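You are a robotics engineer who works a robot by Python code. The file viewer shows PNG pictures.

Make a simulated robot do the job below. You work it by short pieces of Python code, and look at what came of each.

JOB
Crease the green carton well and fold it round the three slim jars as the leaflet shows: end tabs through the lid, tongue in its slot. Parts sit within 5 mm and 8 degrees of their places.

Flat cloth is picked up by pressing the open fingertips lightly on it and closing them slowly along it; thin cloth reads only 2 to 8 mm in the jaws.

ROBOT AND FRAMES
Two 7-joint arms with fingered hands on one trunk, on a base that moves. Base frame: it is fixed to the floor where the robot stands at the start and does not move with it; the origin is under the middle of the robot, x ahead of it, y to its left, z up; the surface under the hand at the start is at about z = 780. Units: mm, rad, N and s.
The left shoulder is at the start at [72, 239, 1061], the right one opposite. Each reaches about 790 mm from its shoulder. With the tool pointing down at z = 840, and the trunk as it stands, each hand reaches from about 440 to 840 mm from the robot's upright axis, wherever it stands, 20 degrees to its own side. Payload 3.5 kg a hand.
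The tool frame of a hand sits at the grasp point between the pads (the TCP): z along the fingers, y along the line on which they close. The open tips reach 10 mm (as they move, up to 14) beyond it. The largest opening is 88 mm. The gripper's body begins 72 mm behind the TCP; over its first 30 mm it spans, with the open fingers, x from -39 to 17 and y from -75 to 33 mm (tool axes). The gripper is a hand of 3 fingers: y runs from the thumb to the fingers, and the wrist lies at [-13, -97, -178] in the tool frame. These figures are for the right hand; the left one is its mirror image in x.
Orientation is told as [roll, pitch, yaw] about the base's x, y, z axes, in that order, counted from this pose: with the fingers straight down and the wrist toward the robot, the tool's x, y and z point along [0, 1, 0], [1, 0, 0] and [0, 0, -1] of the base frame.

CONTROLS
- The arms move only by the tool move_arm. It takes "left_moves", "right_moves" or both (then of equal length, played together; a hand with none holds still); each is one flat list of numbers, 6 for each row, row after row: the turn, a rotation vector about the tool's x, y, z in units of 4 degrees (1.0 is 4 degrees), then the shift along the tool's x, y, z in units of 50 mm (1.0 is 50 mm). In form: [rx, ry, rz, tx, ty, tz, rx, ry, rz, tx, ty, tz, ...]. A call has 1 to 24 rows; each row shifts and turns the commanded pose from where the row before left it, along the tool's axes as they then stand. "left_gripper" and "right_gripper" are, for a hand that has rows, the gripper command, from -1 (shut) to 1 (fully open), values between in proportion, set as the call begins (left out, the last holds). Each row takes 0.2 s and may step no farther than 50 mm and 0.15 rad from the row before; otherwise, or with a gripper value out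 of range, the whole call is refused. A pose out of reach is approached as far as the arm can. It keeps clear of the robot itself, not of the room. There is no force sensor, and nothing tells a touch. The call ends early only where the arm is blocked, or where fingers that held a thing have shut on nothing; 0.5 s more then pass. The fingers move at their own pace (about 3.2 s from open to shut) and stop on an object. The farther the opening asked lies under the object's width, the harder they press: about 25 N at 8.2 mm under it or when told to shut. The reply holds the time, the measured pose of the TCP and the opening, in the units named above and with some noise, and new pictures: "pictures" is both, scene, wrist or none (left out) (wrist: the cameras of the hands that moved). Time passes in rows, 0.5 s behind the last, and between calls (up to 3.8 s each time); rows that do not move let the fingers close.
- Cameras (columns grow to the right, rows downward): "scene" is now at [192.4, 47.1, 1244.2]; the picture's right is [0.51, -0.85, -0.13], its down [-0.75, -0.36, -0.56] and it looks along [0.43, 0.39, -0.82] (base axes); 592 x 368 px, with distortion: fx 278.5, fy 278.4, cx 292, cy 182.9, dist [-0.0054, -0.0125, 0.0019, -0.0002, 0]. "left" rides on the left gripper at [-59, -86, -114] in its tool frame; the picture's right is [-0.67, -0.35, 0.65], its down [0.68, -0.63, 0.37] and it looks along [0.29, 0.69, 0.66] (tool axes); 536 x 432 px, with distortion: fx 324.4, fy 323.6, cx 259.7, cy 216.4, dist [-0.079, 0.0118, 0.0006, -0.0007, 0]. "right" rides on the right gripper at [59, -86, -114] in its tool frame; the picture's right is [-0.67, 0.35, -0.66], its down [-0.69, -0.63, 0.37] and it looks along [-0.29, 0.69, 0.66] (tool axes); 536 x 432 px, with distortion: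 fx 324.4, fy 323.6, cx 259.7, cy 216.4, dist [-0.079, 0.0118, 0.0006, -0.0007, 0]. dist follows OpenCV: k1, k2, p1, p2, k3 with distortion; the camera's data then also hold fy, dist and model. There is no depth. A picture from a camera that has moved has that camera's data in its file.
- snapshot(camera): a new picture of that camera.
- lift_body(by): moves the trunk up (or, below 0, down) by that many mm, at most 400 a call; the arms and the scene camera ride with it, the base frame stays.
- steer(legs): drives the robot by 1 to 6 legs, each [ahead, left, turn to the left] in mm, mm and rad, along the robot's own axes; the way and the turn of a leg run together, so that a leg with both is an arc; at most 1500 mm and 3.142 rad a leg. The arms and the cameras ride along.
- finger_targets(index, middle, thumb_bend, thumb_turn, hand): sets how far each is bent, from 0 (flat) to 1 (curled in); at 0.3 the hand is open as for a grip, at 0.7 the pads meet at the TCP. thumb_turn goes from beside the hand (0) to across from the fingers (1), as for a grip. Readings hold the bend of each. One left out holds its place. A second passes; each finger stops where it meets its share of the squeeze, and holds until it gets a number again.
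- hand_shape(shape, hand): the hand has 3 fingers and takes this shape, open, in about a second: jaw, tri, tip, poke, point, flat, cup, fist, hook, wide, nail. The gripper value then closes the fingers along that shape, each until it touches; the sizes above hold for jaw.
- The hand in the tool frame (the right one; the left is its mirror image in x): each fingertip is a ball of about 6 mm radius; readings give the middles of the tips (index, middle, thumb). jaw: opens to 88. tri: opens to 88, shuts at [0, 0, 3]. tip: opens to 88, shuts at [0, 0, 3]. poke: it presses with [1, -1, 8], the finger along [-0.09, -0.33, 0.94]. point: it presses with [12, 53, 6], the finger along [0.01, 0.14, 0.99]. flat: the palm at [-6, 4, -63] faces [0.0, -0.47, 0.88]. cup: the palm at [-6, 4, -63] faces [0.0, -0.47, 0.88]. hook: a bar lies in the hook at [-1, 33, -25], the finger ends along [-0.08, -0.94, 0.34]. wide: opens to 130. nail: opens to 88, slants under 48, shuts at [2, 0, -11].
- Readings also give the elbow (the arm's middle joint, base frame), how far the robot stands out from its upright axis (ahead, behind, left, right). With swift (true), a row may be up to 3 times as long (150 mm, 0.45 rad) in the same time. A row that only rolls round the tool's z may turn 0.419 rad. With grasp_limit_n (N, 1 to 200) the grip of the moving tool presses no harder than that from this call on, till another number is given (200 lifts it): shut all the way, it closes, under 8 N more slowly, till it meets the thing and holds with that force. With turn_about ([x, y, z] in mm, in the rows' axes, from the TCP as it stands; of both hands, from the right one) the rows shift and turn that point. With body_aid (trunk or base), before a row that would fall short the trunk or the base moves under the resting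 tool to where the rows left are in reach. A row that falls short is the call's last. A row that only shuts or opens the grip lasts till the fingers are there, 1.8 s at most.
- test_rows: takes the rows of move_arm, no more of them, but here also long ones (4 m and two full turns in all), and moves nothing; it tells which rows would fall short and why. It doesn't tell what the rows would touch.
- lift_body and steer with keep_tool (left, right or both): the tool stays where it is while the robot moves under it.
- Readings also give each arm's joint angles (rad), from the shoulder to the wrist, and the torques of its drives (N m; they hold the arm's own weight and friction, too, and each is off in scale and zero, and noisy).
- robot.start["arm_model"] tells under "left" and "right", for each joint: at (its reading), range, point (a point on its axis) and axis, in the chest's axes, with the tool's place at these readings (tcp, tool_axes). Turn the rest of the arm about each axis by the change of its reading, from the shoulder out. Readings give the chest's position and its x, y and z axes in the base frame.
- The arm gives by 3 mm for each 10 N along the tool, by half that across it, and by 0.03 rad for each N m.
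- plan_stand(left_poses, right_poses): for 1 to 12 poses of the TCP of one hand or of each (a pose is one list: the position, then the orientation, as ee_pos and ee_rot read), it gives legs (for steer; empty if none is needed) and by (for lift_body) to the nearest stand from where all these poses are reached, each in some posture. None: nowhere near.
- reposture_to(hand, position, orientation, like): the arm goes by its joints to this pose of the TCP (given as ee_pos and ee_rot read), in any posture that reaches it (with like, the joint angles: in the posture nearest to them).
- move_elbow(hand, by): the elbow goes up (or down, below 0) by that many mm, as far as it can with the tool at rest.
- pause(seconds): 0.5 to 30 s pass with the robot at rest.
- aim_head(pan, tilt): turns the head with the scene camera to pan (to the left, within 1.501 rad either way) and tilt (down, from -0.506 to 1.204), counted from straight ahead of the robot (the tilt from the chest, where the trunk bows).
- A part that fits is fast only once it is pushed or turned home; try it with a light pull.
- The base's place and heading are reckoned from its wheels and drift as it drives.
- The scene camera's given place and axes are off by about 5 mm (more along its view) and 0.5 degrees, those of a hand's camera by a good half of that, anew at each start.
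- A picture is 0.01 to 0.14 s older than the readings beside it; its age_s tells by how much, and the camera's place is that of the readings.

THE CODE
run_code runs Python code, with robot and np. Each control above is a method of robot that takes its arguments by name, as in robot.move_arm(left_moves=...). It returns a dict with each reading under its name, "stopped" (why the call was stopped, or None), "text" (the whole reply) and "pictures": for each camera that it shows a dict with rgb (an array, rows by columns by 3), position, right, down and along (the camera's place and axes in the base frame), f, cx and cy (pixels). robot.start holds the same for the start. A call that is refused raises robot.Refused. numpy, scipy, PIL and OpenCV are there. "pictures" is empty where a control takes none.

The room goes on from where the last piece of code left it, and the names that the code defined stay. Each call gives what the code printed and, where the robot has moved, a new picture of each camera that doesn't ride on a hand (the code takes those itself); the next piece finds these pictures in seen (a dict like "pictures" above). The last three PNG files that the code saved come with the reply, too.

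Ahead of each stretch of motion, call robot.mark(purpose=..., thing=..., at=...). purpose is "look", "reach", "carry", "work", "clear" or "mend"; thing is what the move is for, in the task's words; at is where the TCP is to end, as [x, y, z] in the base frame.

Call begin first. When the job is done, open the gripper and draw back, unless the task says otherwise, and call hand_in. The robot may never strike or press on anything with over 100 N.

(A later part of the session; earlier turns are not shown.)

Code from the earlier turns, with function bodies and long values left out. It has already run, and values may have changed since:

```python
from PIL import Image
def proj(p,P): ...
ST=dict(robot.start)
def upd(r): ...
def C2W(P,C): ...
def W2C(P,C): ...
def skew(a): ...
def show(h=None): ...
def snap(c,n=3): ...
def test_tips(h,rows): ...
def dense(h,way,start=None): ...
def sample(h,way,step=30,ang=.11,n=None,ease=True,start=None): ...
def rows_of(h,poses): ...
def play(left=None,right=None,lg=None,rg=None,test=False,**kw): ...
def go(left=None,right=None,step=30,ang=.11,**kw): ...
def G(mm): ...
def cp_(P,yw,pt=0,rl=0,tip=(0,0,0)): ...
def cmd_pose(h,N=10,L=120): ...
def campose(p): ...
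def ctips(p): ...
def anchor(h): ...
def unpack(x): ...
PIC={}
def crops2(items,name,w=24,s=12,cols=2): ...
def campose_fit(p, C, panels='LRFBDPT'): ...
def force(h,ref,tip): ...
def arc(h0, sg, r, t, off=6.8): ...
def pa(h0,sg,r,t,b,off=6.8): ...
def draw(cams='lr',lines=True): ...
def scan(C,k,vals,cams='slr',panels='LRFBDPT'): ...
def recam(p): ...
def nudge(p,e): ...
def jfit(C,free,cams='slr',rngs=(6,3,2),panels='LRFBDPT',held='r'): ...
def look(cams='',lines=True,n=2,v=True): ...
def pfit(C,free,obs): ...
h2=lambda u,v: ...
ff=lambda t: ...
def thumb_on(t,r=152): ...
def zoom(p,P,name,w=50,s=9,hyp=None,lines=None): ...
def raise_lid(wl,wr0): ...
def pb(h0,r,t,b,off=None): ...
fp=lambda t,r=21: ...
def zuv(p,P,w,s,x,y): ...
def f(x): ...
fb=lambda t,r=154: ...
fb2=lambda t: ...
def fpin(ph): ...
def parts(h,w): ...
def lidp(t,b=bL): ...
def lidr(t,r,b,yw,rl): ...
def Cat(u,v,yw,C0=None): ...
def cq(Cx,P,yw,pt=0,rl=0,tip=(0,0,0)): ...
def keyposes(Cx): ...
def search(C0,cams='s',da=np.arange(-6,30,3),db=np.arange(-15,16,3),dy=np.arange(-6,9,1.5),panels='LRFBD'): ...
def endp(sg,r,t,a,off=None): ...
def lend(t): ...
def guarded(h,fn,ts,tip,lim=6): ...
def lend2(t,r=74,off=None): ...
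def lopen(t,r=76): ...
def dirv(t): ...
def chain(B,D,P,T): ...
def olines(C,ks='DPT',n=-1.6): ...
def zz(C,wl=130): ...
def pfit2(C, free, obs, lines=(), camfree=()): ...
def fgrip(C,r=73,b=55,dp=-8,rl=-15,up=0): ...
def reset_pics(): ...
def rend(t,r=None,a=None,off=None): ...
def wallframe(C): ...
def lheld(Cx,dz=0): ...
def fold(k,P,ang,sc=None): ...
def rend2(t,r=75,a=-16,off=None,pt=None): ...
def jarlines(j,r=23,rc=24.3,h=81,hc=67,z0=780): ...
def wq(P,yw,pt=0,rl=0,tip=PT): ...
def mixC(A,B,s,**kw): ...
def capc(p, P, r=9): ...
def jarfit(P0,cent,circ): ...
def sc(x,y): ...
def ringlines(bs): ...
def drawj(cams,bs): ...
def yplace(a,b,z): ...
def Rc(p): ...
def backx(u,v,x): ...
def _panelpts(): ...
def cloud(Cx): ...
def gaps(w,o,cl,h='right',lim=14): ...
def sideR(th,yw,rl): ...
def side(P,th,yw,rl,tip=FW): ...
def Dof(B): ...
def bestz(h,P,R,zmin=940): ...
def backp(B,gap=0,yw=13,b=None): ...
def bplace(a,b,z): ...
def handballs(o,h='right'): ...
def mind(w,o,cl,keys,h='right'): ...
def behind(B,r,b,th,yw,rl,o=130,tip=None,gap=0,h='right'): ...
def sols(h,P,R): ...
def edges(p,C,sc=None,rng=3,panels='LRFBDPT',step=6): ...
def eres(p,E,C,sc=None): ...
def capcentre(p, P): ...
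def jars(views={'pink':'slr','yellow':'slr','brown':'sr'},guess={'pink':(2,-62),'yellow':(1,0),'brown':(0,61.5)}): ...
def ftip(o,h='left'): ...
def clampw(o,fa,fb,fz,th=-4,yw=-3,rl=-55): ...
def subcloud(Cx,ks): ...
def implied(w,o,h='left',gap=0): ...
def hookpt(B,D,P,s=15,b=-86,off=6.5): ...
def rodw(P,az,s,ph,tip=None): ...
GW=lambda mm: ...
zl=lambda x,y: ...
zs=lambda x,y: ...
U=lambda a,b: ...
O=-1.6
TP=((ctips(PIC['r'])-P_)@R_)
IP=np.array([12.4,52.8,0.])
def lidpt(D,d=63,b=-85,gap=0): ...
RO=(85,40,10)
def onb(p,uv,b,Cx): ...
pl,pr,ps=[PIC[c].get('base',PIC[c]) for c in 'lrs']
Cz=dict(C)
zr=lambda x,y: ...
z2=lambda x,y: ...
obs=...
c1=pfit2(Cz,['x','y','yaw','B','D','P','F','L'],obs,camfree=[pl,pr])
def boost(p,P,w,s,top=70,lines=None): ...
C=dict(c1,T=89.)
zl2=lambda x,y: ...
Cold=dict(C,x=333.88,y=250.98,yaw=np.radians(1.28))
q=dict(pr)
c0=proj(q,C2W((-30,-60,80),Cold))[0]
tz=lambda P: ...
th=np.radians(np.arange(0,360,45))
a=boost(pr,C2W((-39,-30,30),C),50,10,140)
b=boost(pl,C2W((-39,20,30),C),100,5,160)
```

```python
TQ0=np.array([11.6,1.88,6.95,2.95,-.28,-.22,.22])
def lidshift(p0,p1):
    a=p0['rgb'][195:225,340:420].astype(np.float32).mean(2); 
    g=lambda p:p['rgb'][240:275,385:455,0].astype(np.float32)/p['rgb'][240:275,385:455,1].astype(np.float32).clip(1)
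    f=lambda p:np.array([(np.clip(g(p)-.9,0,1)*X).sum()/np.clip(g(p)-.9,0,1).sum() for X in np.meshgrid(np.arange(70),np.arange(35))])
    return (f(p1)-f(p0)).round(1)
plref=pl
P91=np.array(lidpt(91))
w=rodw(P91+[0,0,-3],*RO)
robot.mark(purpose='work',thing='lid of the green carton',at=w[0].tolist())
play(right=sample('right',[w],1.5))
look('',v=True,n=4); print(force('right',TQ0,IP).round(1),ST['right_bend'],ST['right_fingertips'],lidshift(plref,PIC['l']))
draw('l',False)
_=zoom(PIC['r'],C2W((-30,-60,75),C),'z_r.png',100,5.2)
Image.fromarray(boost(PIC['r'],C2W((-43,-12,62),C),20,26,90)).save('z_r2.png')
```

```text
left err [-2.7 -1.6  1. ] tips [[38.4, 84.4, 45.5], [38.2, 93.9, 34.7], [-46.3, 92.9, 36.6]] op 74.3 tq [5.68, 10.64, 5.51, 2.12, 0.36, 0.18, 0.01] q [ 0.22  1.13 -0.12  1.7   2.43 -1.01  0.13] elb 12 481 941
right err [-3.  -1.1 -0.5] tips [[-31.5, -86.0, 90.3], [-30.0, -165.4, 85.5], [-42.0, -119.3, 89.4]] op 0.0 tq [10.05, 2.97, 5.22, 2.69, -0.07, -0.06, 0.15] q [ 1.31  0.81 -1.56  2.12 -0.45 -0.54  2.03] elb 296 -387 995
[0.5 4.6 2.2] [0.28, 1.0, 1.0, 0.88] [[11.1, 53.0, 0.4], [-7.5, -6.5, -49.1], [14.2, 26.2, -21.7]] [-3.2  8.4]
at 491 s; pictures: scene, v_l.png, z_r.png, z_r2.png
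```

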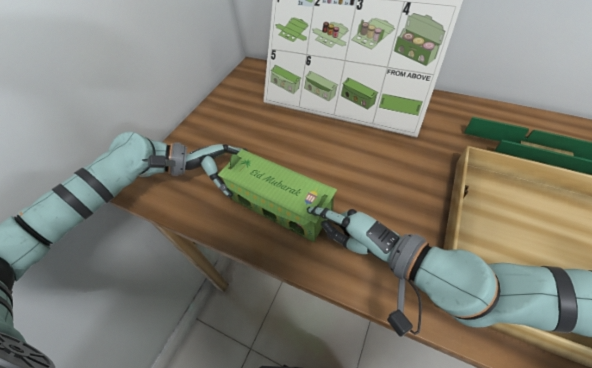

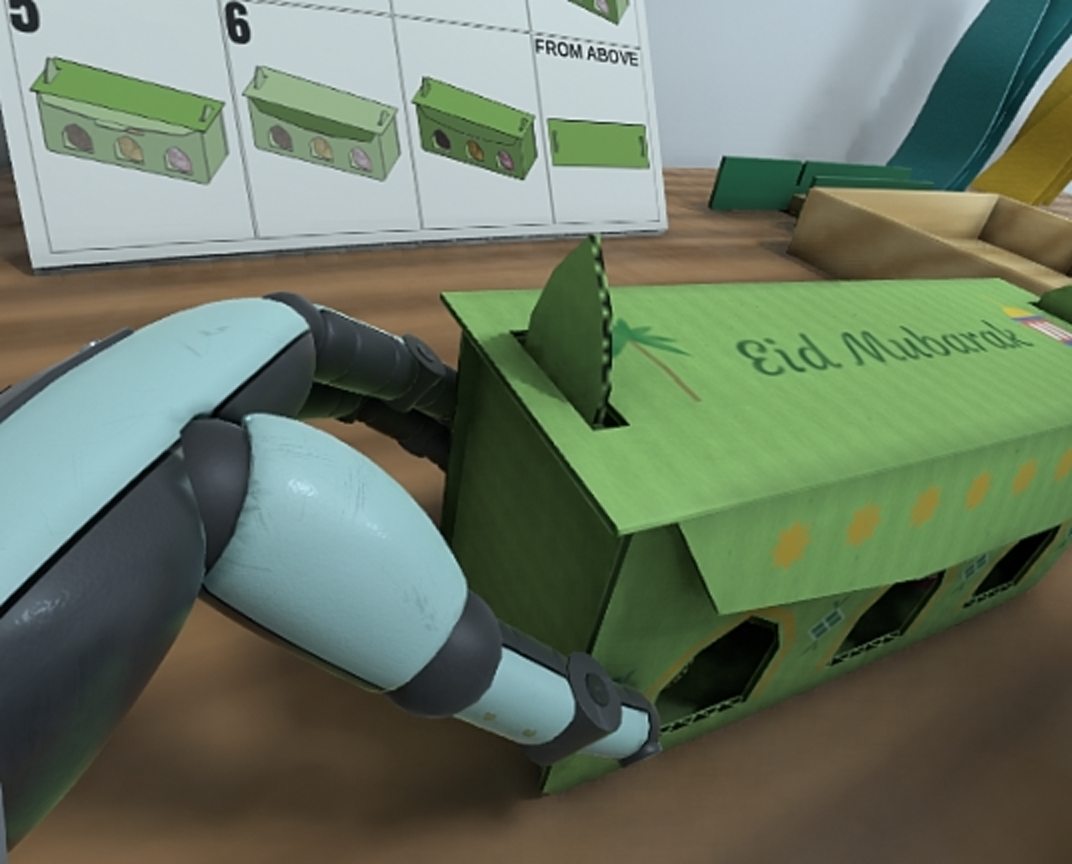

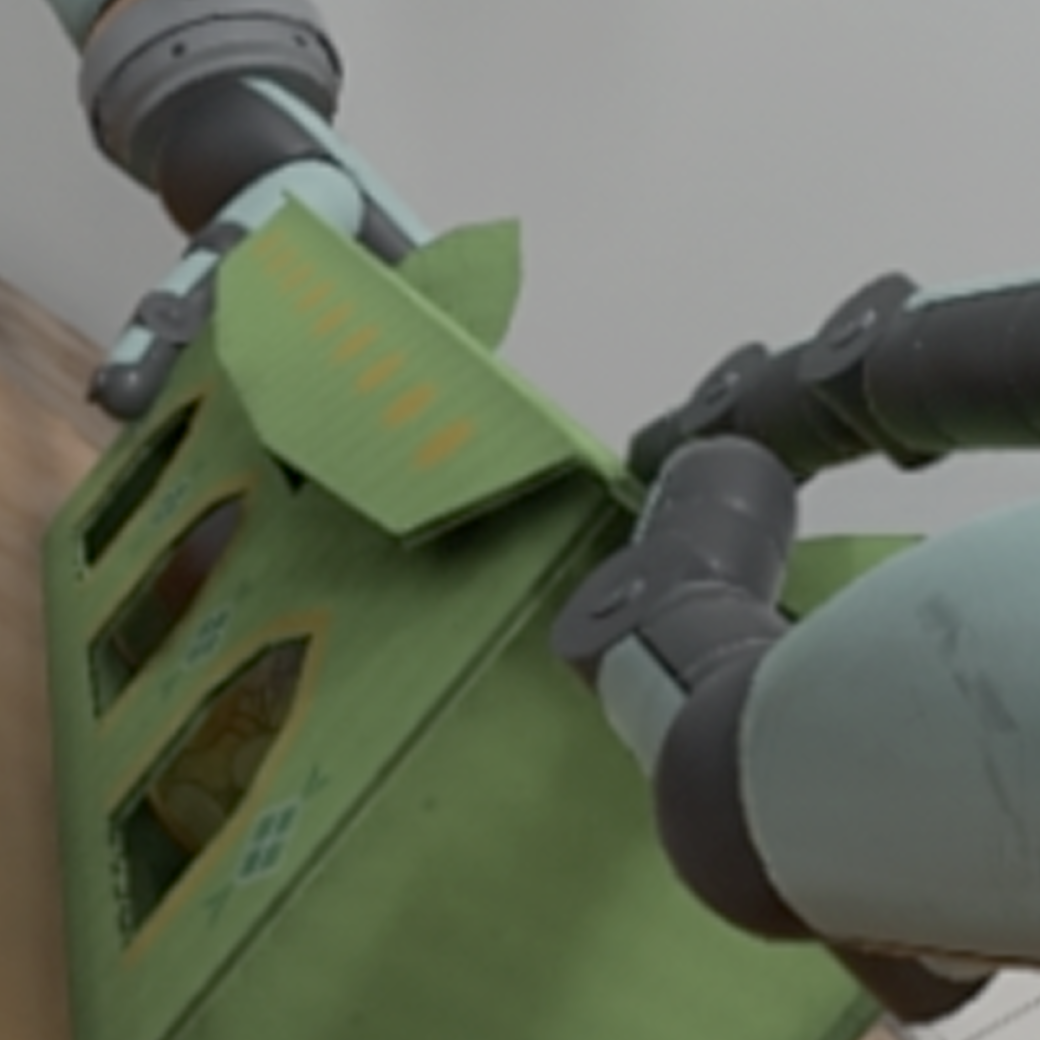

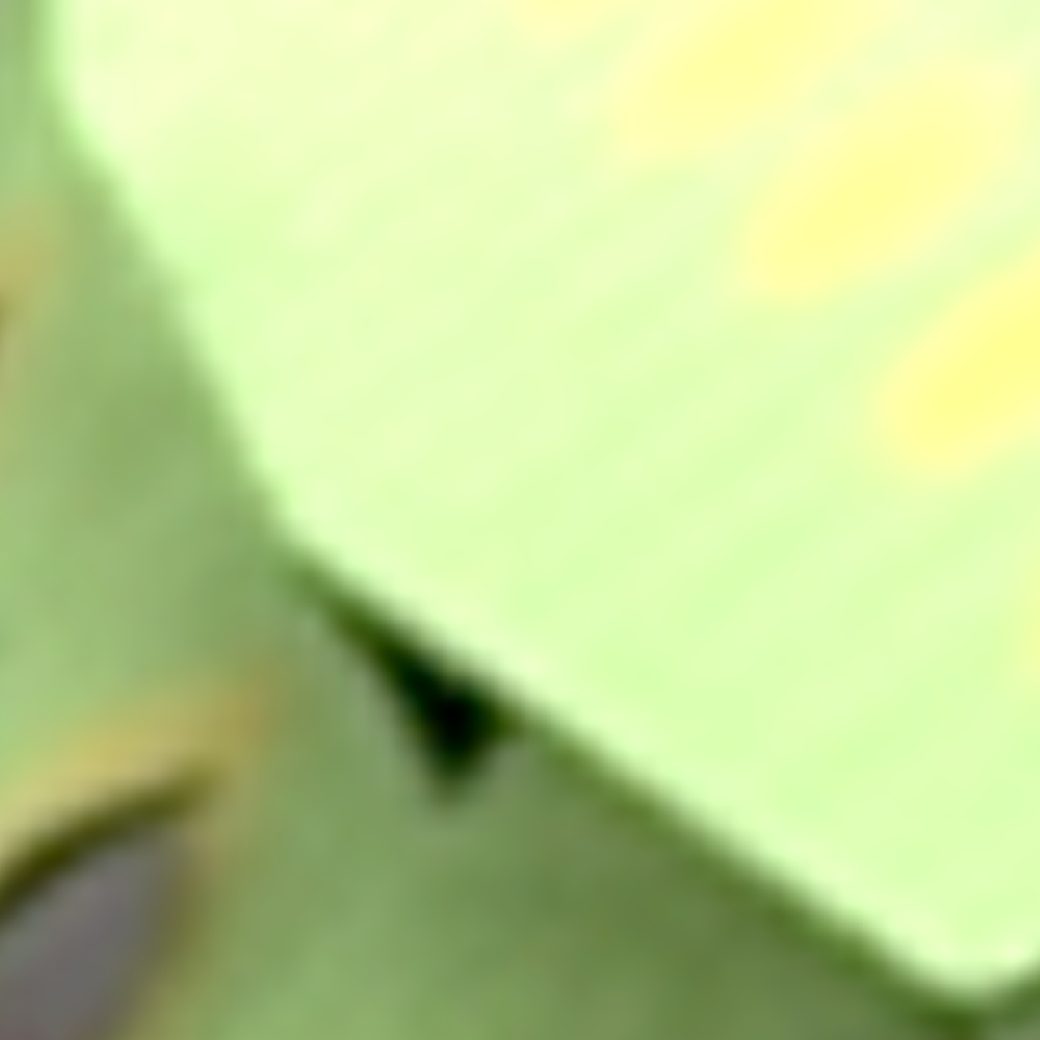

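```python
pl,pr,ps=[PIC[c].get('base',PIC[c]) for c in 'lrs']; Cz=dict(C)
zr=lambda x,y:zuv(pr,C2W((-30,-60,75),Cz),100,5.2,x,y)
obs=[(pr,'F',U(-38.2,100.3),O,zr(42,540)),(pr,'P',U(215.1,-84.9),O,zr(400,533)),(pr,'P',U(215.1,84.9),O,zr(219,262)),(pr,'D',U(195.3,106.8),O,zr(286,190)),(pr,'P',U(195.3,-96.1),O,zr(578,456)),(pr,'F',U(-94.9,-22.3),O,zr(294,494)),
(pl,'L',U(-2.7,210),O,h2(588,237)),(pl,'D',U(119.7,106.8),O,h2(441,294)),(pl,'D',U(195.3,106.8),O,h2(617,528)),(pl,'F',U(-38.2,100.3),O,h2(544,796)),(pl,'P',U(215.1,84.9),O,h2(720,614)),(pl,'P',U(195.3,96.1),O,h2(679,521))]
C=pfit2(dict(Cz,D=90.),['D','P'],obs,camfree=[pl,pr])
def flappt(P,s,b,gap=0):
    E=chain(C['B'],C['D'],P,90)[1]; t=C['B']+C['D']+P; m=E+s*dirv(t)+(7.6+gap)*dirv(t-90); return np.array([m[0],b,m[1]])
for pt in (4,8,12):
  for o in (80,84):
    w=side(flappt(90,20,-28),-pt,0,22,ftip(o,'right')[1]); print(pt,o,'TCP',W2C(w[0],C).round(1),'fingers',W2C(w[0]+w[1]@ftip(o,'right')[0],C).round(1),gaps(w,o,cloud(dict(C,P=90)),'right',20))
hb=handballs(80,'right'); print(hb['thumb'].round(1).tolist(),hb['th tip'][0],hb['idx'].round(1).tolist())
for rl in (0,15,30): print(rl,bestz('right',*side(flappt(90,20,-28),-8,0,rl,ftip(80,'right')[1])))
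```

```text
pfit2 {'D': 90.19, 'P': 76.41} [ 0.1 -0.7 -0.6  1.1 -0.5  0.2  0.8 -0.7 -0.2 -1.   1.4  0.7 -0.3  1.  -0.5 -1.1 -0.3 -1.8 -1.6 -1.  -0.3  1.   2.1  1.5] [-0.4  0.9  1.   1.5 -0.4  1. ]
4 80 TCP [ -4.2 -28.5  71.9] fingers [ 41.4 -29.5  71.9] {'idx tip': '0.7B', 'mid tip': '1.1B', 'th tip': '-2.6P', 'idx': '3.3B', 'mid': '3.8B', 'thumb': '-4.6P'}
4 84 TCP [ -2.3 -28.4  71.9] fingers [ 45.3 -29.4  72. ] {'idx tip': '4.6B', 'mid tip': '5.0B', 'th tip': '-3.3P', 'idx': '6.6B', 'mid': '7.1B', 'thumb': '-5.3P'}
8 80 TCP [ -4.6 -28.5  75.1] fingers [ 40.9 -29.5  78.2] {'idx tip': '-0.0B', 'mid tip': '0.7B', 'th tip': '-1.2P', 'idx': '3.9B', 'mid': '2.6B', 'thumb': '-3.2P'}
8 84 TCP [ -2.7 -28.4  75.2] fingers [ 44.7 -29.4  78.7] {'idx tip': '3.8B', 'mid tip': '4.5B', 'th tip': '-1.8P', 'idx': '6.9B', 'mid': '5.9B', 'thumb': '-3.8P'}
12 80 TCP [ -5.3 -28.5  78.3] fingers [ 39.9 -29.5  84.6] {'idx tip': '-1.3B', 'mid tip': '-0.1B', 'th tip': '-0.5P', 'idx': '7.1D', 'mid': '3.4B', 'thumb': '-1.8P'}
12 84 TCP [ -3.4 -28.4  78.5] fingers [ 43.7 -29.4  85.3] {'idx tip': '2.6B', 'mid tip': '3.7B', 'th tip': '-0.5P', 'idx': '9.7D', 'mid': '6.5B', 'thumb': '-2.4P'}
[[0.0, -43.2, -20.3, 9.0], [0.0, -42.4, -24.0, 9.2], [0.0, -41.6, -27.8, 9.4], [0.0, -40.8, -31.5, 9.6], [0.0, -40.0, -35.3, 9.9], [0.0, -39.1, -39.0, 10.1], [0.0, -38.3, -42.8, 10.3], [0.0, -37.5, -46.5, 10.5], [0.0, -37.5, -46.5, 10.5], [-0.4, -34.7, -50.6, 11.4], [-0.9, -31.9, -54.7, 12.4], [-1.3, -29.2, -58.7, 13.3], [-1.7, -26.4, -62.8, 14.2], [-2.1, -23.6, -66.9, 15.1], [-2.6, -20.8, -70.9, 16.1], [-3.0, -18.0, -75.0, 17.0]] [  0.   -46.24   1.36   6.5 ] [[6.0, 50.1, -10.5, 7.0], [6.4, 50.5, -13.5, 7.1], [6.9, 51.0, -16.4, 7.1], [7.3, 51.5, -19.4, 7.2], [7.7, 51.9, -22.4, 7.3], [8.1, 52.4, -25.3, 7.4], [8.6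, 52.8, -28.3, 7.4], [9.0, 53.3, -31.3, 7.5], [9.0, 53.3, -31.3, 7.5], [9.4, 50.4, -36.4, 7.6], [9.9, 47.5, -41.5, 7.6], [10.3, 44.6, -46.6, 7.7], [10.7, 41.7, -51.7, 7.8], [11.1, 38.8, -56.8, 7.9], [11.6, 35.9, -61.9, 7.9], [12.0, 33.0, -67.0, 8.0]]
0 mg 0.32 [ 2.27 -0.06 -1.85  1.41  1.79 -1.58  2.69] elb z 1175 (max 1209)
15 mg 0.19 [ 1.66  0.09 -1.38  1.63  1.27 -2.08  2.81] elb z 1031 (max 1237)
30 mg 0.34 [ 1.32  0.13 -1.2   1.79  0.82 -1.98  2.66] elb z 941 (max 1056)
at 491 s; pictures: none, as the robot has not moved
```

```python
def pinchpose(b,z,pt,yw,rl,o,P=90,h='right'):
    cl=subcloud(dict(C,P=P),'PD')
    for a in np.arange(-66,-40,.25):
        w=side((a,b,z),-pt,yw,rl,ftip(o,h)[1])
        if mind(w,o,cl,('th tip','thumb'),h)<0: break
    hb=handballs(o,h); A=np.vstack([hb['th tip'],hb['thumb']]); d,j=cl[0].query(w[0]+A[:,:3]@w[1].T); i=np.argmin(d-A[:,3])
    return w,a,W2C(cl[0].data[j[i]],C).round(0)
for pt,yw,rl,b,z in ((18,0,25,-25,46),(18,0,35,-25,48),(20,6,30,-25,46),(22,10,30,-25,46),(24,14,25,-25,44),(20,5,40,-30,50)):
    w,a,ct=pinchpose(b,z,pt,yw,rl,82)
    print(pt,yw,rl,'a',a,'contact',ct,'fingers',W2C(w[0]+w[1]@ftip(82,'right')[0],C).round(1),gaps(w,82,cloud(dict(C,P=90)),'right',20)); print('     ',bestz('right',*w))
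```

```text
18 0 25 a -50.5 contact [-43. -47.  87.] fingers [ 39.2 -26.3  73. ] {'idx tip': '-2.9B', 'mid tip': '-0.8B', 'th tip': '1.4P', 'idx': '-2.7B', 'mid': '-1.7B', 'thumb': '-0.1P'}
      mg 0.25 [ 1.39  0.08 -1.35  1.73  0.79 -2.09  2.76] elb z 953 (max 1028)
18 0 35 a -53.75 contact [-43. -58.  87.] fingers [ 36.1 -26.   74.8] {'idx tip': '-6.1B', 'mid tip': '-3.2B', 'th tip': '4.1P', 'idx': '-4.1D', 'mid': '-4.2B', 'thumb': '-0.1P', 'palm': '12.2R'}
      mg 0.22 [ 1.35  0.15 -1.38  1.81  0.59 -1.92  2.78] elb z 944 (max 997)
20 6 30 a -52.75 contact [-43. -50.  87.] fingers [ 35.7 -16.4  75.8] {'idx tip': '-6.5B', 'mid tip': '-3.0B', 'th tip': '3.2P', 'idx': '-3.7D', 'mid': '-3.2B', 'thumb': '-0.2P'}
      mg 0.38 [ 1.37  0.14 -1.36  1.78  0.63 -1.9   2.62] elb z 949 (max 1042)
22 10 30 a -52.5 contact [-43. -49.  87.] fingers [34.  -9.9 78.6] {'idx tip': '-6.0D', 'mid tip': '-4.1B', 'th tip': '2.9P', 'idx': '-1.2D', 'mid': '-3.9B', 'thumb': '-0.0P'}
      mg 0.49 [ 1.36  0.15 -1.35  1.79  0.58 -1.83  2.52] elb z 947 (max 1082)
24 14 25 a -50.5 contact [-43. -44.  87.] fingers [33.7 -3.6 79.2] {'idx tip': '-6.2D', 'mid tip': '-4.3B', 'th tip': '1.6P', 'idx': '-0.9D', 'mid': '-3.5B', 'thumb': '-0.0P'}
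      mg 0.53 [ 1.43  0.12 -1.39  1.75  0.65 -1.86  2.47] elb z 964 (max 1117)
20 5 40 a -55.75 contact [-43. -65.  87.] fingers [ 32.8 -22.6  79.7] {'idx tip': '-6.3D', 'mid tip': '-5.6B', 'th tip': '5.5P', 'idx': '-0.0D', 'mid': '-5.1B', 'thumb': '-0.2P', 'palm': '9.7R'}
      mg 0.31 [ 1.33  0.22 -1.4   1.87  0.45 -1.74  2.69] elb z 942 (max 1016)
at 491 s; pictures: none, as the robot has not moved
```

```python
for rl in (20,28):
 for z in (52,56,60):
  for pt in (14,17,20):
    w,a,ct=pinchpose(-22,z,pt,6,rl,82)
    hb=handballs(82,'right'); A=hb['thumb']; E=chain(C['B'],C['D'],90,90)[1]; X=W2C(w[0]+A[:,:3]@w[1].T,C); hg=(np.hypot(X[:,0]-E[0]+.8,X[:,2]-E[1]-.4)-A[:,3]-.8).min()
    print(rl,z,pt,'a',a,'contact',ct,'hinge gap %.1f'%hg,'idx',W2C(w[0]+w[1]@hb['idx tip'][0,:3],C).round(0),'mid',W2C(w[0]+w[1]@hb['mid tip'][0,:3],C).round(0))
 print(bestz('right',*pinchpose(-22,54,17,6,rl,82)[0]))
```

```text
20 52 14 a -53.5 contact [-43. -34.  87.] hinge gap -0.2 idx [36. -7. 75.] mid [ 39. -20.  70.]
20 52 17 a -51.75 contact [-43. -34.  87.] hinge gap -0.1 idx [37. -7. 80.] mid [ 39. -20.  75.]
20 52 20 a -50.0 contact [-43. -30.  76.] hinge gap 0.1 idx [37. -7. 84.] mid [ 40. -20.  80.]
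20 56 14 a -53.25 contact [-43. -33.  87.] hinge gap -0.1 idx [37. -7. 79.] mid [ 39. -20.  74.]
20 56 17 a -51.5 contact [-43. -33.  87.] hinge gap -0.2 idx [37. -7. 84.] mid [ 40. -20.  79.]
20 56 20 a -50.25 contact [-43. -22.  59.] hinge gap 0.2 idx [37. -7. 88.] mid [ 40. -20.  84.]
20 60 14 a -52.75 contact [-43. -32.  87.] hinge gap -0.2 idx [37. -7. 83.] mid [ 40. -20.  78.]
20 60 17 a -51.25 contact [-43. -32.  87.] hinge gap -0.3 idx [37. -7. 88.] mid [ 40. -20.  83.]
20 60 20 a -50.75 contact [-43. -22.  60.] hinge gap 0.7 idx [36. -7. 92.] mid [ 39. -20.  88.]
mg 0.45 [ 1.39  0.04 -1.27  1.69  0.83 -2.08  2.55] elb z 954 (max 1127)
28 52 14 a -54.75 contact [-43. -40.  87.] hinge gap -0.3 idx [35. -7. 76.] mid [ 38. -20.  69.]
28 52 17 a -53.0 contact [-43. -40.  87.] hinge gap -0.1 idx [35. -7. 80.] mid [ 38. -20.  74.]
28 52 20 a -51.0 contact [-43. -38.  85.] hinge gap -0.2 idx [36. -7. 85.] mid [ 39. -20.  79.]
28 56 14 a -54.25 contact [-43. -39.  87.] hinge gap -0.2 idx [35. -7. 80.] mid [ 38. -20.  73.]
28 56 17 a -52.5 contact [-43. -39.  87.] hinge gap -0.2 idx [36. -7. 84.] mid [ 39. -20.  78.]
28 56 20 a -51.0 contact [-43. -36.  85.] hinge gap -0.0 idx [36. -7. 89.] mid [ 39. -20.  83.]
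28 60 14 a -53.75 contact [-43. -37.  87.] hinge gap -0.2 idx [36. -7. 84.] mid [ 39. -20.  77.]
28 60 17 a -52.25 contact [-43. -35.  87.] hinge gap -0.1 idx [36. -7. 88.] mid [ 39. -20.  82.]
28 60 20 a -50.75 contact [-43. -35.  87.] hinge gap -0.1 idx [36. -7. 93.] mid [ 39. -20.  87.]
mg 0.43 [ 1.36  0.11 -1.3   1.76  0.7  -1.93  2.57] elb z 948 (max 1070)
at 491 s; pictures: none, as the robot has not moved
```

```python
def hb2(ot,of,h='right'):
    d=handballs(of,h); t=handballs(ot,h); d['th tip']=t['th tip']; d['thumb']=t['thumb']; return d
def gaps2(w,hb,cl,lim=20):
    res={}
    for k,a in hb.items():
        d,j=cl[0].query(w[0]+a[:,:3]@w[1].T); d=d-a[:,3]-.8; i=np.argmin(d)
        if d[i]<lim: res[k]='%.1f%s@%.0f'%(d[i],cl[1][j[i]],cl[0].data[j[i]][2]-781.5)
    return res
cl=cloud(dict(C,P=90))
for ot,of in ((60,102),(50,112),(40,120)):
  print(ot,hb2(ot,of)['th tip'][0].round(1),hb2(ot,of)['thumb'][[0,7]].round(1).tolist())
  for pt in (2,6,10):
    hb=hb2(ot,of); w=side(flappt(90,21,-22),-pt,6,30,hb['th tip'][0,:3])
    A=hb['thumb']; E=chain(C['B'],C['D'],90,90)[1]; X=W2C(w[0]+A[:,:3]@w[1].T,C); hg=(np.hypot(X[:,0]-E[0]+.8,X[:,2]-E[1]-.4)-A[:,3]-.8).min()
    print('  ',pt,'hinge gap %.1f'%hg,'idx',W2C(w[0]+w[1]@hb['idx tip'][0,:3],C).round(0),'mid',W2C(w[0]+w[1]@hb['mid tip'][0,:3],C).round(0),gaps2(w,hb,cl))
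  print(bestz('right',*side(flappt(90,21,-22),-6,6,30,hb['th tip'][0,:3])))
```

```text
60 [  0.  -36.8   2.3   6.5] [[0.0, -37.4, -18.5, 9.0], [0.0, -36.3, -45.3, 10.5]]
   2 hinge gap -3.3 idx [ 42. -10.  76.] mid [ 43. -22.  69.] {'idx tip': '1.4B@76', 'mid tip': '3.0B@70', 'th tip': '-0.8P@83', 'idx': '3.5B@87', 'mid': '5.3B@80', 'thumb': '-3.3P@87'}
   6 hinge gap -1.8 idx [ 41. -10.  82.] mid [ 43. -22.  75.] {'idx tip': '0.5B@82', 'mid tip': '2.5B@76', 'th tip': '-0.5P@66', 'idx': '4.5B@87', 'mid': '4.1B@87', 'thumb': '-1.8P@87'}
   10 hinge gap -0.3 idx [ 40. -10.  89.] mid [ 42. -22.  82.] {'idx tip': '-0.7B@87', 'mid tip': '1.6B@82', 'th tip': '-0.5P@66', 'idx': '7.9D@88', 'mid': '4.1B@87', 'thumb': '-0.3P@87'}
mg 0.48 [ 1.32  0.13 -1.18  1.78  0.82 -1.87  2.52] elb z 940 (max 1114)
50 [  0.  -32.    2.6   6.5] [[0.0, -34.4, -17.4, 9.0], [0.0, -35.6, -44.8, 10.5]]
   2 hinge gap -1.1 idx [ 42. -12.  79.] mid [ 44. -24.  72.] {'idx tip': '1.5B@80', 'mid tip': '3.0B@72', 'th tip': '-0.5P@66', 'idx': '4.0B@87', 'mid': '4.9B@87', 'thumb': '-1.1P@87'}
   6 hinge gap 0.3 idx [ 41. -12.  86.] mid [ 43. -24.  79.] {'idx tip': '0.3B@85', 'mid tip': '2.4B@80', 'th tip': '-0.5P@66', 'idx': '6.3D@88', 'mid': '3.9B@87', 'thumb': '0.2P@83'}
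   10 hinge gap 1.8 idx [ 39. -12.  92.] mid [ 42. -24.  85.] {'idx tip': '0.5B@87', 'mid tip': '1.2B@85', 'th tip': '-0.5P@66', 'idx': '10.3D@88', 'mid': '5.5B@87', 'thumb': '1.4P@83'}
mg 0.44 [ 1.34  0.14 -1.21  1.79  0.84 -1.87  2.56] elb z 946 (max 1105)
40 [  0.  -27.    2.8   6.5] [[0.0, -31.2, -16.2, 9.0], [0.0, -34.8, -44.4, 10.5]]
   2 hinge gap 1.1 idx [ 41. -14.  82.] mid [ 43. -26.  75.] {'idx tip': '0.4B@82', 'mid tip': '2.0B@74', 'th tip': '-0.5P@66', 'idx': '4.0B@87', 'mid': '3.5B@87', 'thumb': '0.8P@83'}
   6 hinge gap 2.5 idx [ 40. -14.  88.] mid [ 42. -26.  81.] {'idx tip': '-0.9B@87', 'mid tip': '1.2B@82', 'th tip': '-0.5P@66', 'idx': '7.2D@88', 'mid': '3.3B@87', 'thumb': '2.0P@82'}
   10 hinge gap 3.9 idx [ 38. -14.  94.] mid [ 40. -26.  87.] {'idx tip': '1.2D@88', 'mid tip': '-0.2B@87', 'th tip': '-0.5P@66', 'idx': '11.9D@88', 'mid': '6.0D@88', 'thumb': '3.0P@82'}
mg 0.43 [ 1.33  0.13 -1.21  1.81  0.84 -1.9   2.57] elb z 942 (max 1099)
at 491 s; pictures: none, as the robot has not moved
```

```python
TH=np.array([0,-40,2.])
PO=(-3,6,30)
hov=side((-61,-30,118),*PO,TH)
W=[rodw(P91+[0,-3,22],*RO),hov]
for w in sample('right',W,20,.12): print([W2C(w[0]+w[1]@t,C).round(0).tolist() for t in (IP,TP[2],np.array([-9,27,-18.]),np.array([14,0,-25.]))])
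go(right=W+[side((-61,-22,64.5),*PO,TH)],step=20,ang=.12,test=True)
```

```text
[[-30.0, -86.0, 101.0], [-39.0, -119.0, 99.0], [-16.0, -121.0, 94.0], [-45.0, -140.0, 85.0]]
[[-29.0, -86.0, 117.0], [-38.0, -119.0, 116.0], [-16.0, -121.0, 110.0], [-45.0, -140.0, 101.0]]
[[-22.0, -77.0, 120.0], [-34.0, -109.0, 120.0], [-12.0, -113.0, 113.0], [-44.0, -129.0, 106.0]]
[[-15.0, -67.0, 122.0], [-30.0, -98.0, 124.0], [-9.0, -104.0, 116.0], [-42.0, -118.0, 111.0]]
[[-8.0, -59.0, 124.0], [-26.0, -88.0, 128.0], [-6.0, -96.0, 118.0], [-41.0, -107.0, 116.0]]
[[-2.0, -51.0, 126.0], [-22.0, -78.0, 131.0], [-3.0, -89.0, 120.0], [-39.0, -96.0, 121.0]]
[[5.0, -44.0, 128.0], [-17.0, -69.0, 135.0], [-1.0, -81.0, 123.0], [-37.0, -85.0, 126.0]]
[[10.0, -37.0, 129.0], [-13.0, -60.0, 138.0], [1.0, -73.0, 125.0], [-35.0, -74.0, 131.0]]
[[16.0, -30.0, 129.0], [-9.0, -51.0, 141.0], [3.0, -66.0, 127.0], [-32.0, -63.0, 135.0]]
[[20.0, -24.0, 130.0], [-5.0, -43.0, 143.0], [4.0, -59.0, 129.0], [-30.0, -53.0, 140.0]]
[[25.0, -18.0, 130.0], [-2.0, -34.0, 146.0], [6.0, -51.0, 131.0], [-27.0, -42.0, 144.0]]
[[28.0, -13.0, 131.0], [2.0, -27.0, 148.0], [6.0, -44.0, 133.0], [-24.0, -32.0, 148.0]]
[[30.0, -11.0, 131.0], [3.0, -23.0, 149.0], [7.0, -41.0, 134.0], [-23.0, -27.0, 150.0]]
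16 rows: ['every row is in reach']
at 491 s; pictures: scene
```

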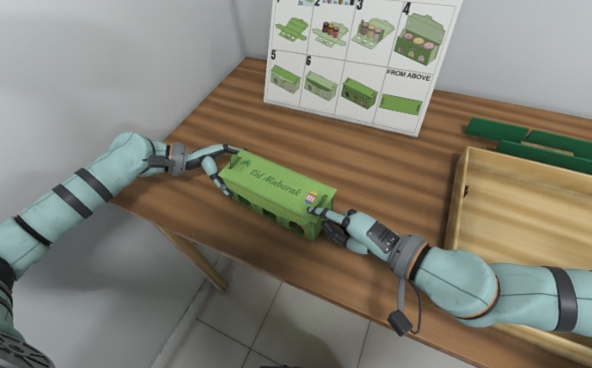

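```python
hov=side((-61,-28,118),*PO,TH)
W=[rodw(P91+[0,-4,36],*RO),hov]
robot.mark(purpose='reach',thing='flap and tongue of the green carton',at=side((-61,-22,64.5),*PO,TH)[0].tolist())
go(right=W,step=20,ang=.13,grasp_limit_n=10)
r=upd(robot.finger_targets(index=.15,middle=.15,thumb_bend=.39,thumb_turn=.98,hand='right'))
look('',v=True,n=2); print(ST['right_bend'],ST['right_fingertips'],lidshift(plref,PIC['l']))
draw('lrs',False)
```

```text
left err [-2.4 -1.7  1.1] tips [[39.8, 84.3, 46.6], [38.5, 93.7, 34.8], [-46.1, 92.8, 36.7]] op 74.9 tq [5.49, 10.67, 5.37, 1.89, 0.36, 0.04, -0.01] q [ 0.22  1.13 -0.12  1.7   2.42 -1.    0.13] elb 11 482 942
right err [0.9 1.2 0.5] tips [[42.1, -13.7, 134.4], [-24.5, -48.7, 148.1], [-28.2, -17.8, 124.2]] op 57.2 tq [13.0, 0.35, 7.95, 1.79, -0.44, -0.23, 0.21] q [ 1.58  0.24 -1.24  1.88  1.12 -1.89  2.73] elb 320 -194 1021
[0.18, 0.9, 0.73, 0.94] [[7.0, 63.8, -5.8], [-8.4, -5.3, -34.8], [6.9, -7.0, 1.3]] [-3.1  8.6]
at 495 s; pictures: scene, v_l.png, v_r.png, v_s.png
```

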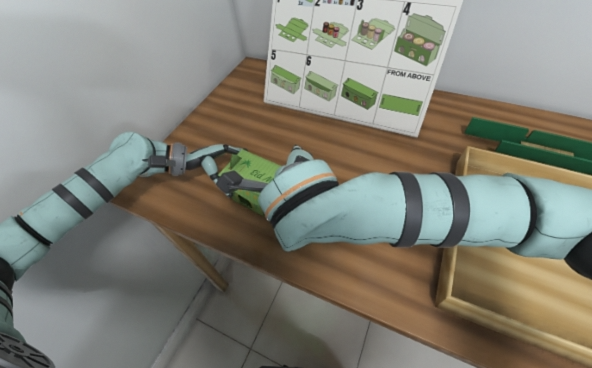

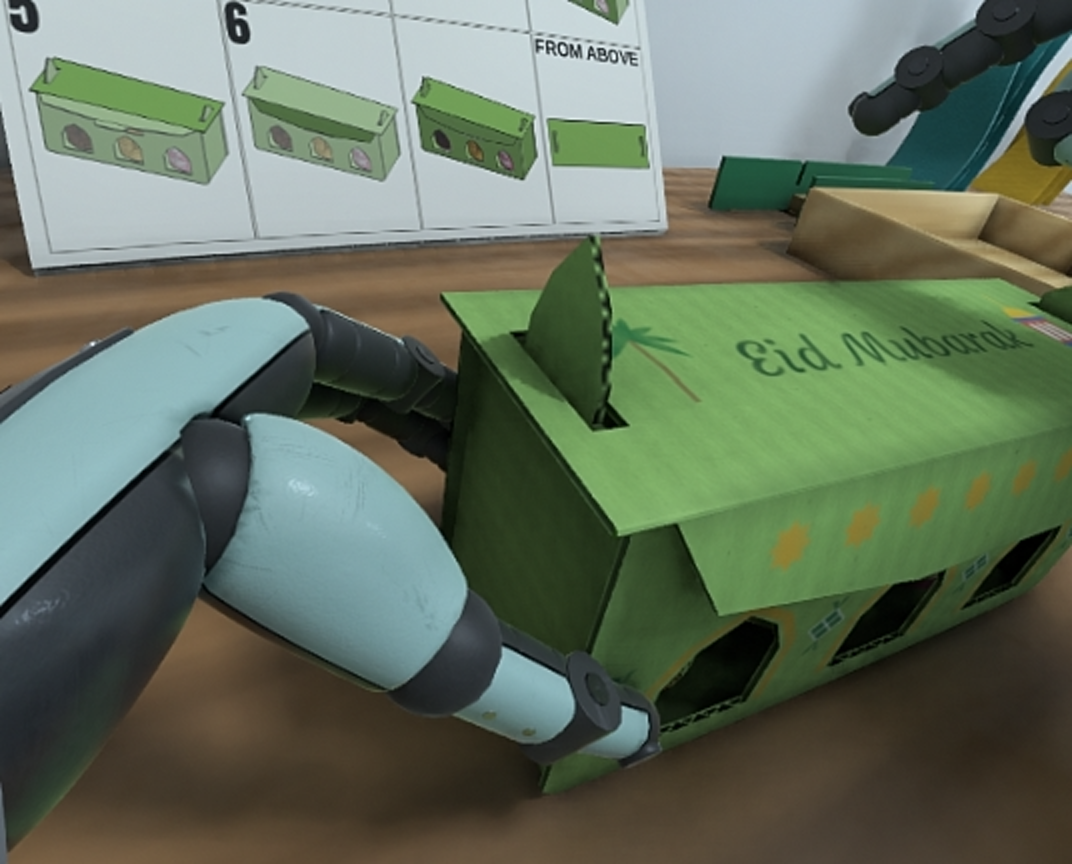

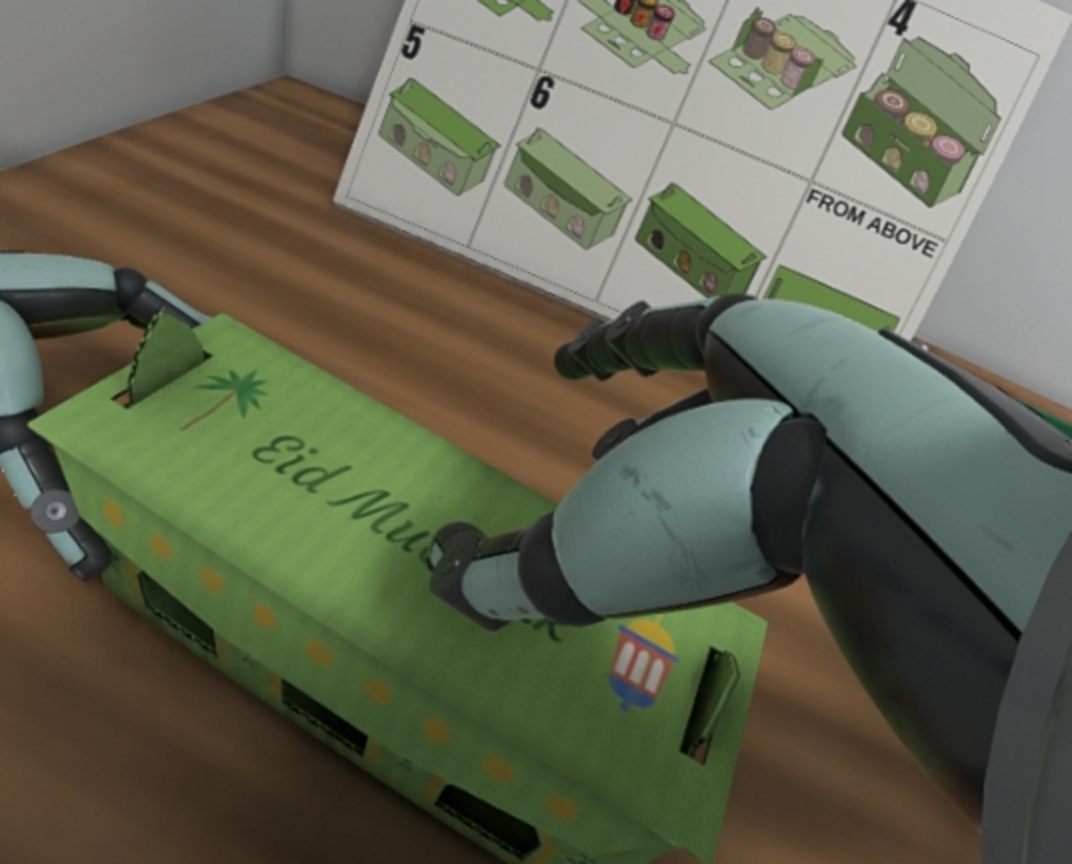

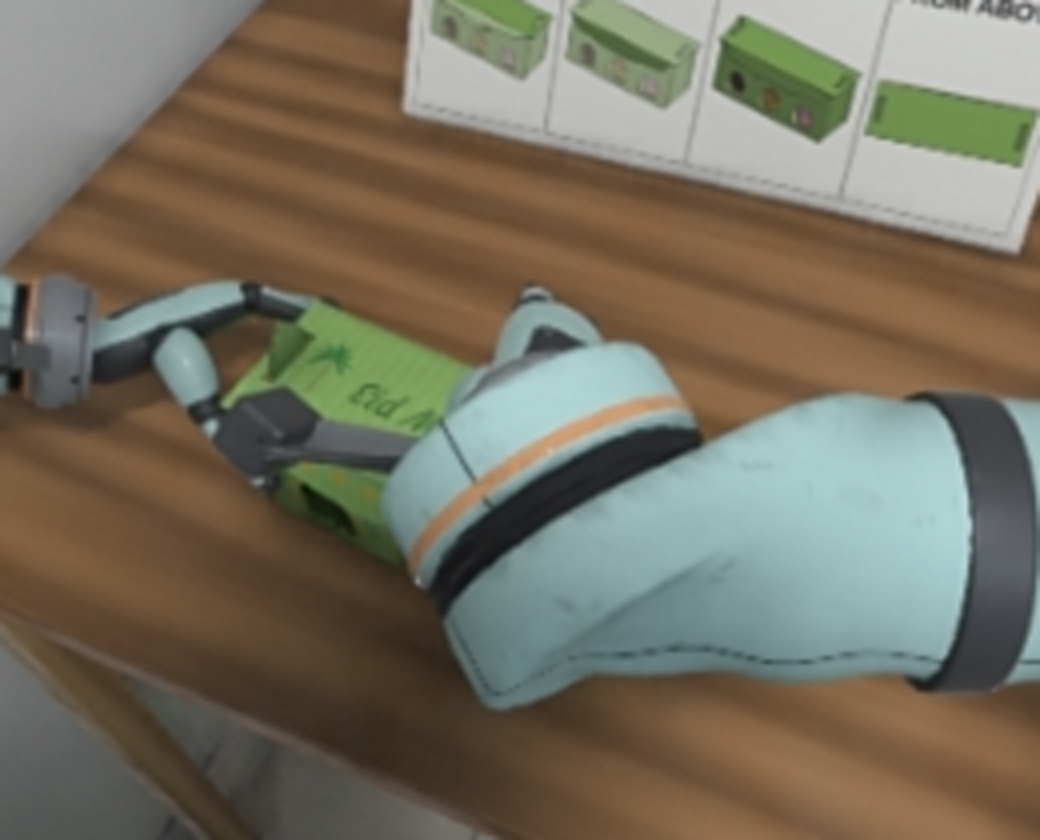

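```python
r=upd(robot.pause(seconds=.5)); look('',v=True,n=2); print(ST['right_bend'],ST['right_fingertips'])
draw('r',True)
```

```text
left err [-2.5 -1.7  1.1] tips [[39.8, 84.3, 46.5], [38.5, 93.7, 34.7], [-46.1, 92.8, 36.7]] op 74.9 tq [5.34, 10.37, 5.42, 1.88, 0.33, 0.05, 0.0] q [ 0.22  1.13 -0.12  1.7   2.42 -1.    0.13] elb 11 482 942
right err [0.7 1.1 0.5] tips [[45.6, -14.2, 135.8], [-21.0, -45.4, 143.9], [-37.7, -18.9, 120.4]] op 69.1 tq [12.89, 0.79, 7.72, 1.66, -0.48, -0.25, 0.21] q [ 1.58  0.24 -1.24  1.88  1.12 -1.89  2.73] elb 320 -194 1021
[0.14, 0.85, 0.35, 1.0] [[7.0, 67.4, -7.3], [-8.0, -1.6, -29.5], [5.3, -16.7, 4.1]]
at 496 s; pictures: scene, v_r.png
```

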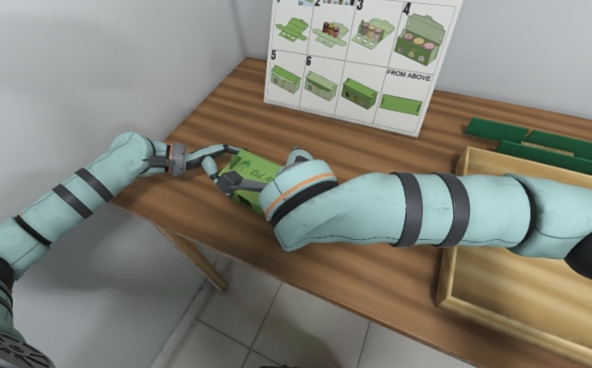

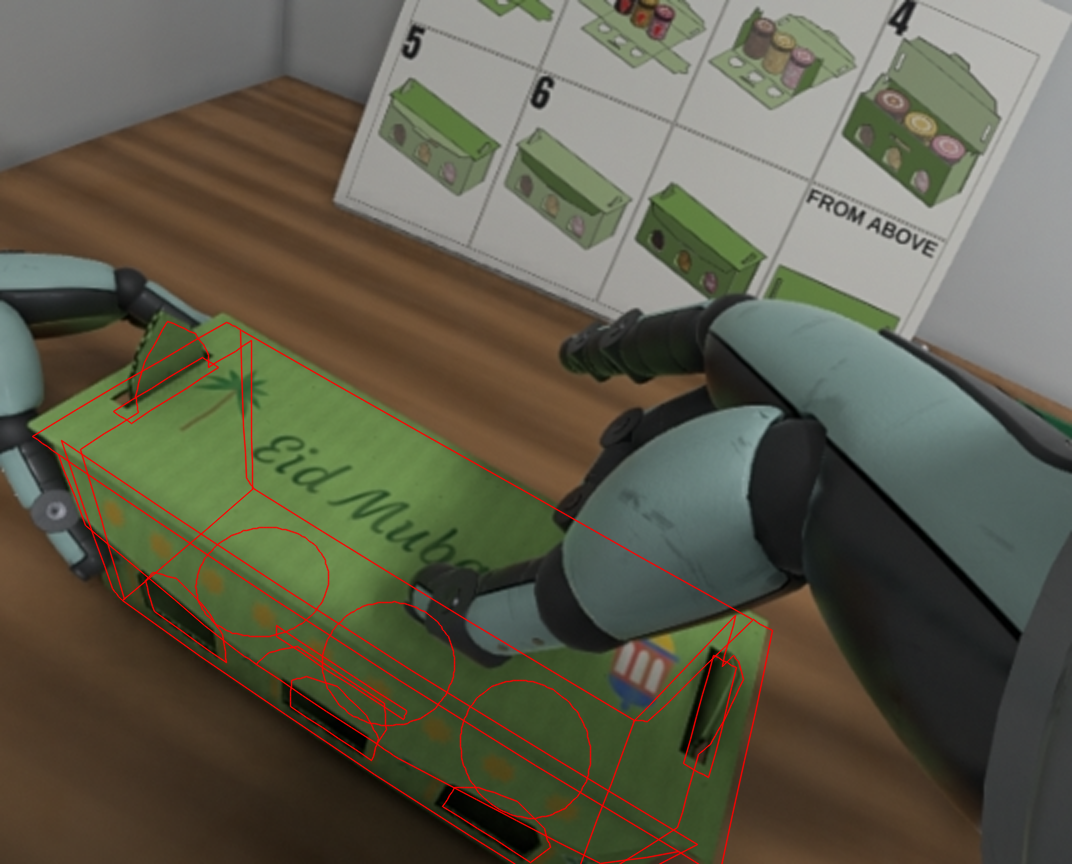

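```python
r=upd(robot.pause(seconds=1.5)); print(ST['right_bend'],ST['right_fingertips'])
look('r',lines=False,v=False)
```

```text
[0.15, 0.71, 0.43, 0.97] [[7.0, 65.3, -6.1], [-9.1, 16.8, -11.3], [2.4, -40.8, 2.1]]
at 497 s; pictures: scene, v_r.png
```

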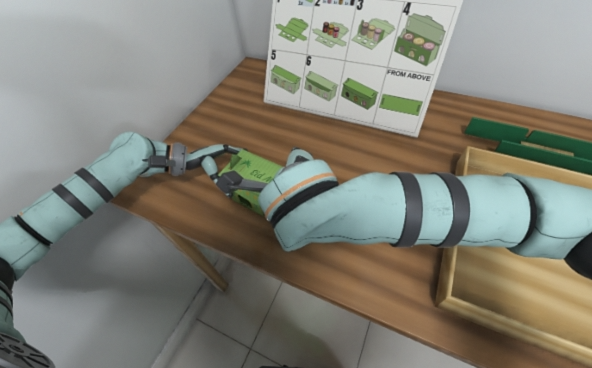

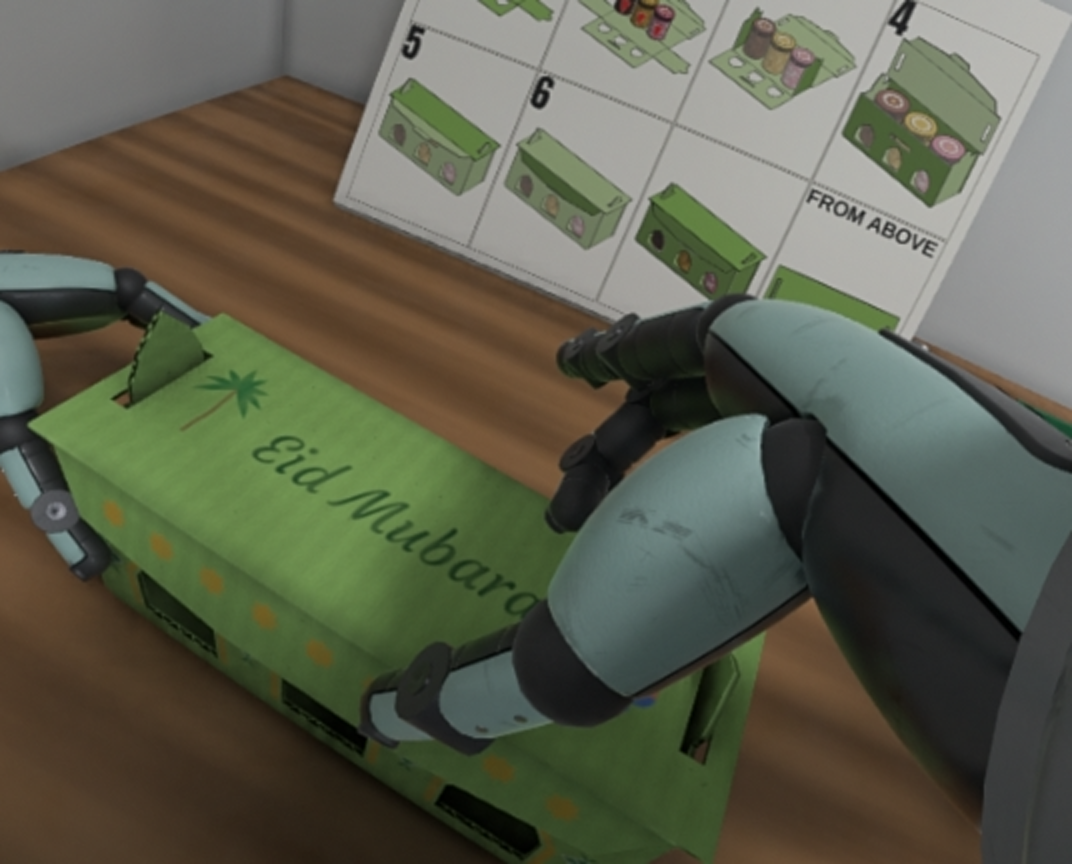

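```python
for i in range(5):
    r=upd(robot.pause(seconds=1.)); print(ST['right_bend'],ST['right_fingertips'])
    if ST['right_fingertips'][1][1]>63: break
look('r',lines=False,v=True)
```

```text
[0.15, 0.46, 0.41, 0.97] [[7.0, 65.3, -6.1], [-8.6, 34.8, -5.4], [3.4, -41.8, 3.1]]
[0.15, 0.33, 0.4, 0.97] [[7.0, 65.7, -5.5], [-8.8, 48.9, -2.7], [2.1, -42.1, 1.9]]
[0.14, 0.27, 0.35, 0.97] [[7.4, 66.4, -6.4], [-8.6, 54.8, -1.0], [2.0, -41.0, 1.8]]
[0.14, 0.21, 0.34, 0.98] [[7.6, 66.9, -7.1], [-8.7, 62.7, -1.3], [1.8, -48.8, 1.2]]
[0.14, 0.16, 0.33, 1.0] [[7.6, 66.9, -7.1], [-9.1, 69.9, -3.4], [0.9, -50.0, 0.9]]
left err [-2.6 -1.6  1. ] tips [[40.0, 84.0, 46.3], [38.4, 93.9, 34.7], [-46.2, 92.9, 36.7]] op 75.1 tq [5.61, 10.07, 5.48, 2.05, 0.39, 0.09, -0.02] q [ 0.22  1.13 -0.12  1.7   2.42 -1.    0.13] elb 11 482 942
right err [0.8 1.2 0.5] tips [[45.0, -13.5, 135.9], [50.0, -25.7, 124.7], [-70.2, -27.7, 119.2]] op 102.2 tq [13.06, 1.11, 7.9, 1.45, -0.49, -0.25, 0.21] q [ 1.58  0.24 -1.24  1.88  1.12 -1.89  2.73] elb 320 -194 1021
at 502 s; pictures: scene, v_r.png
```

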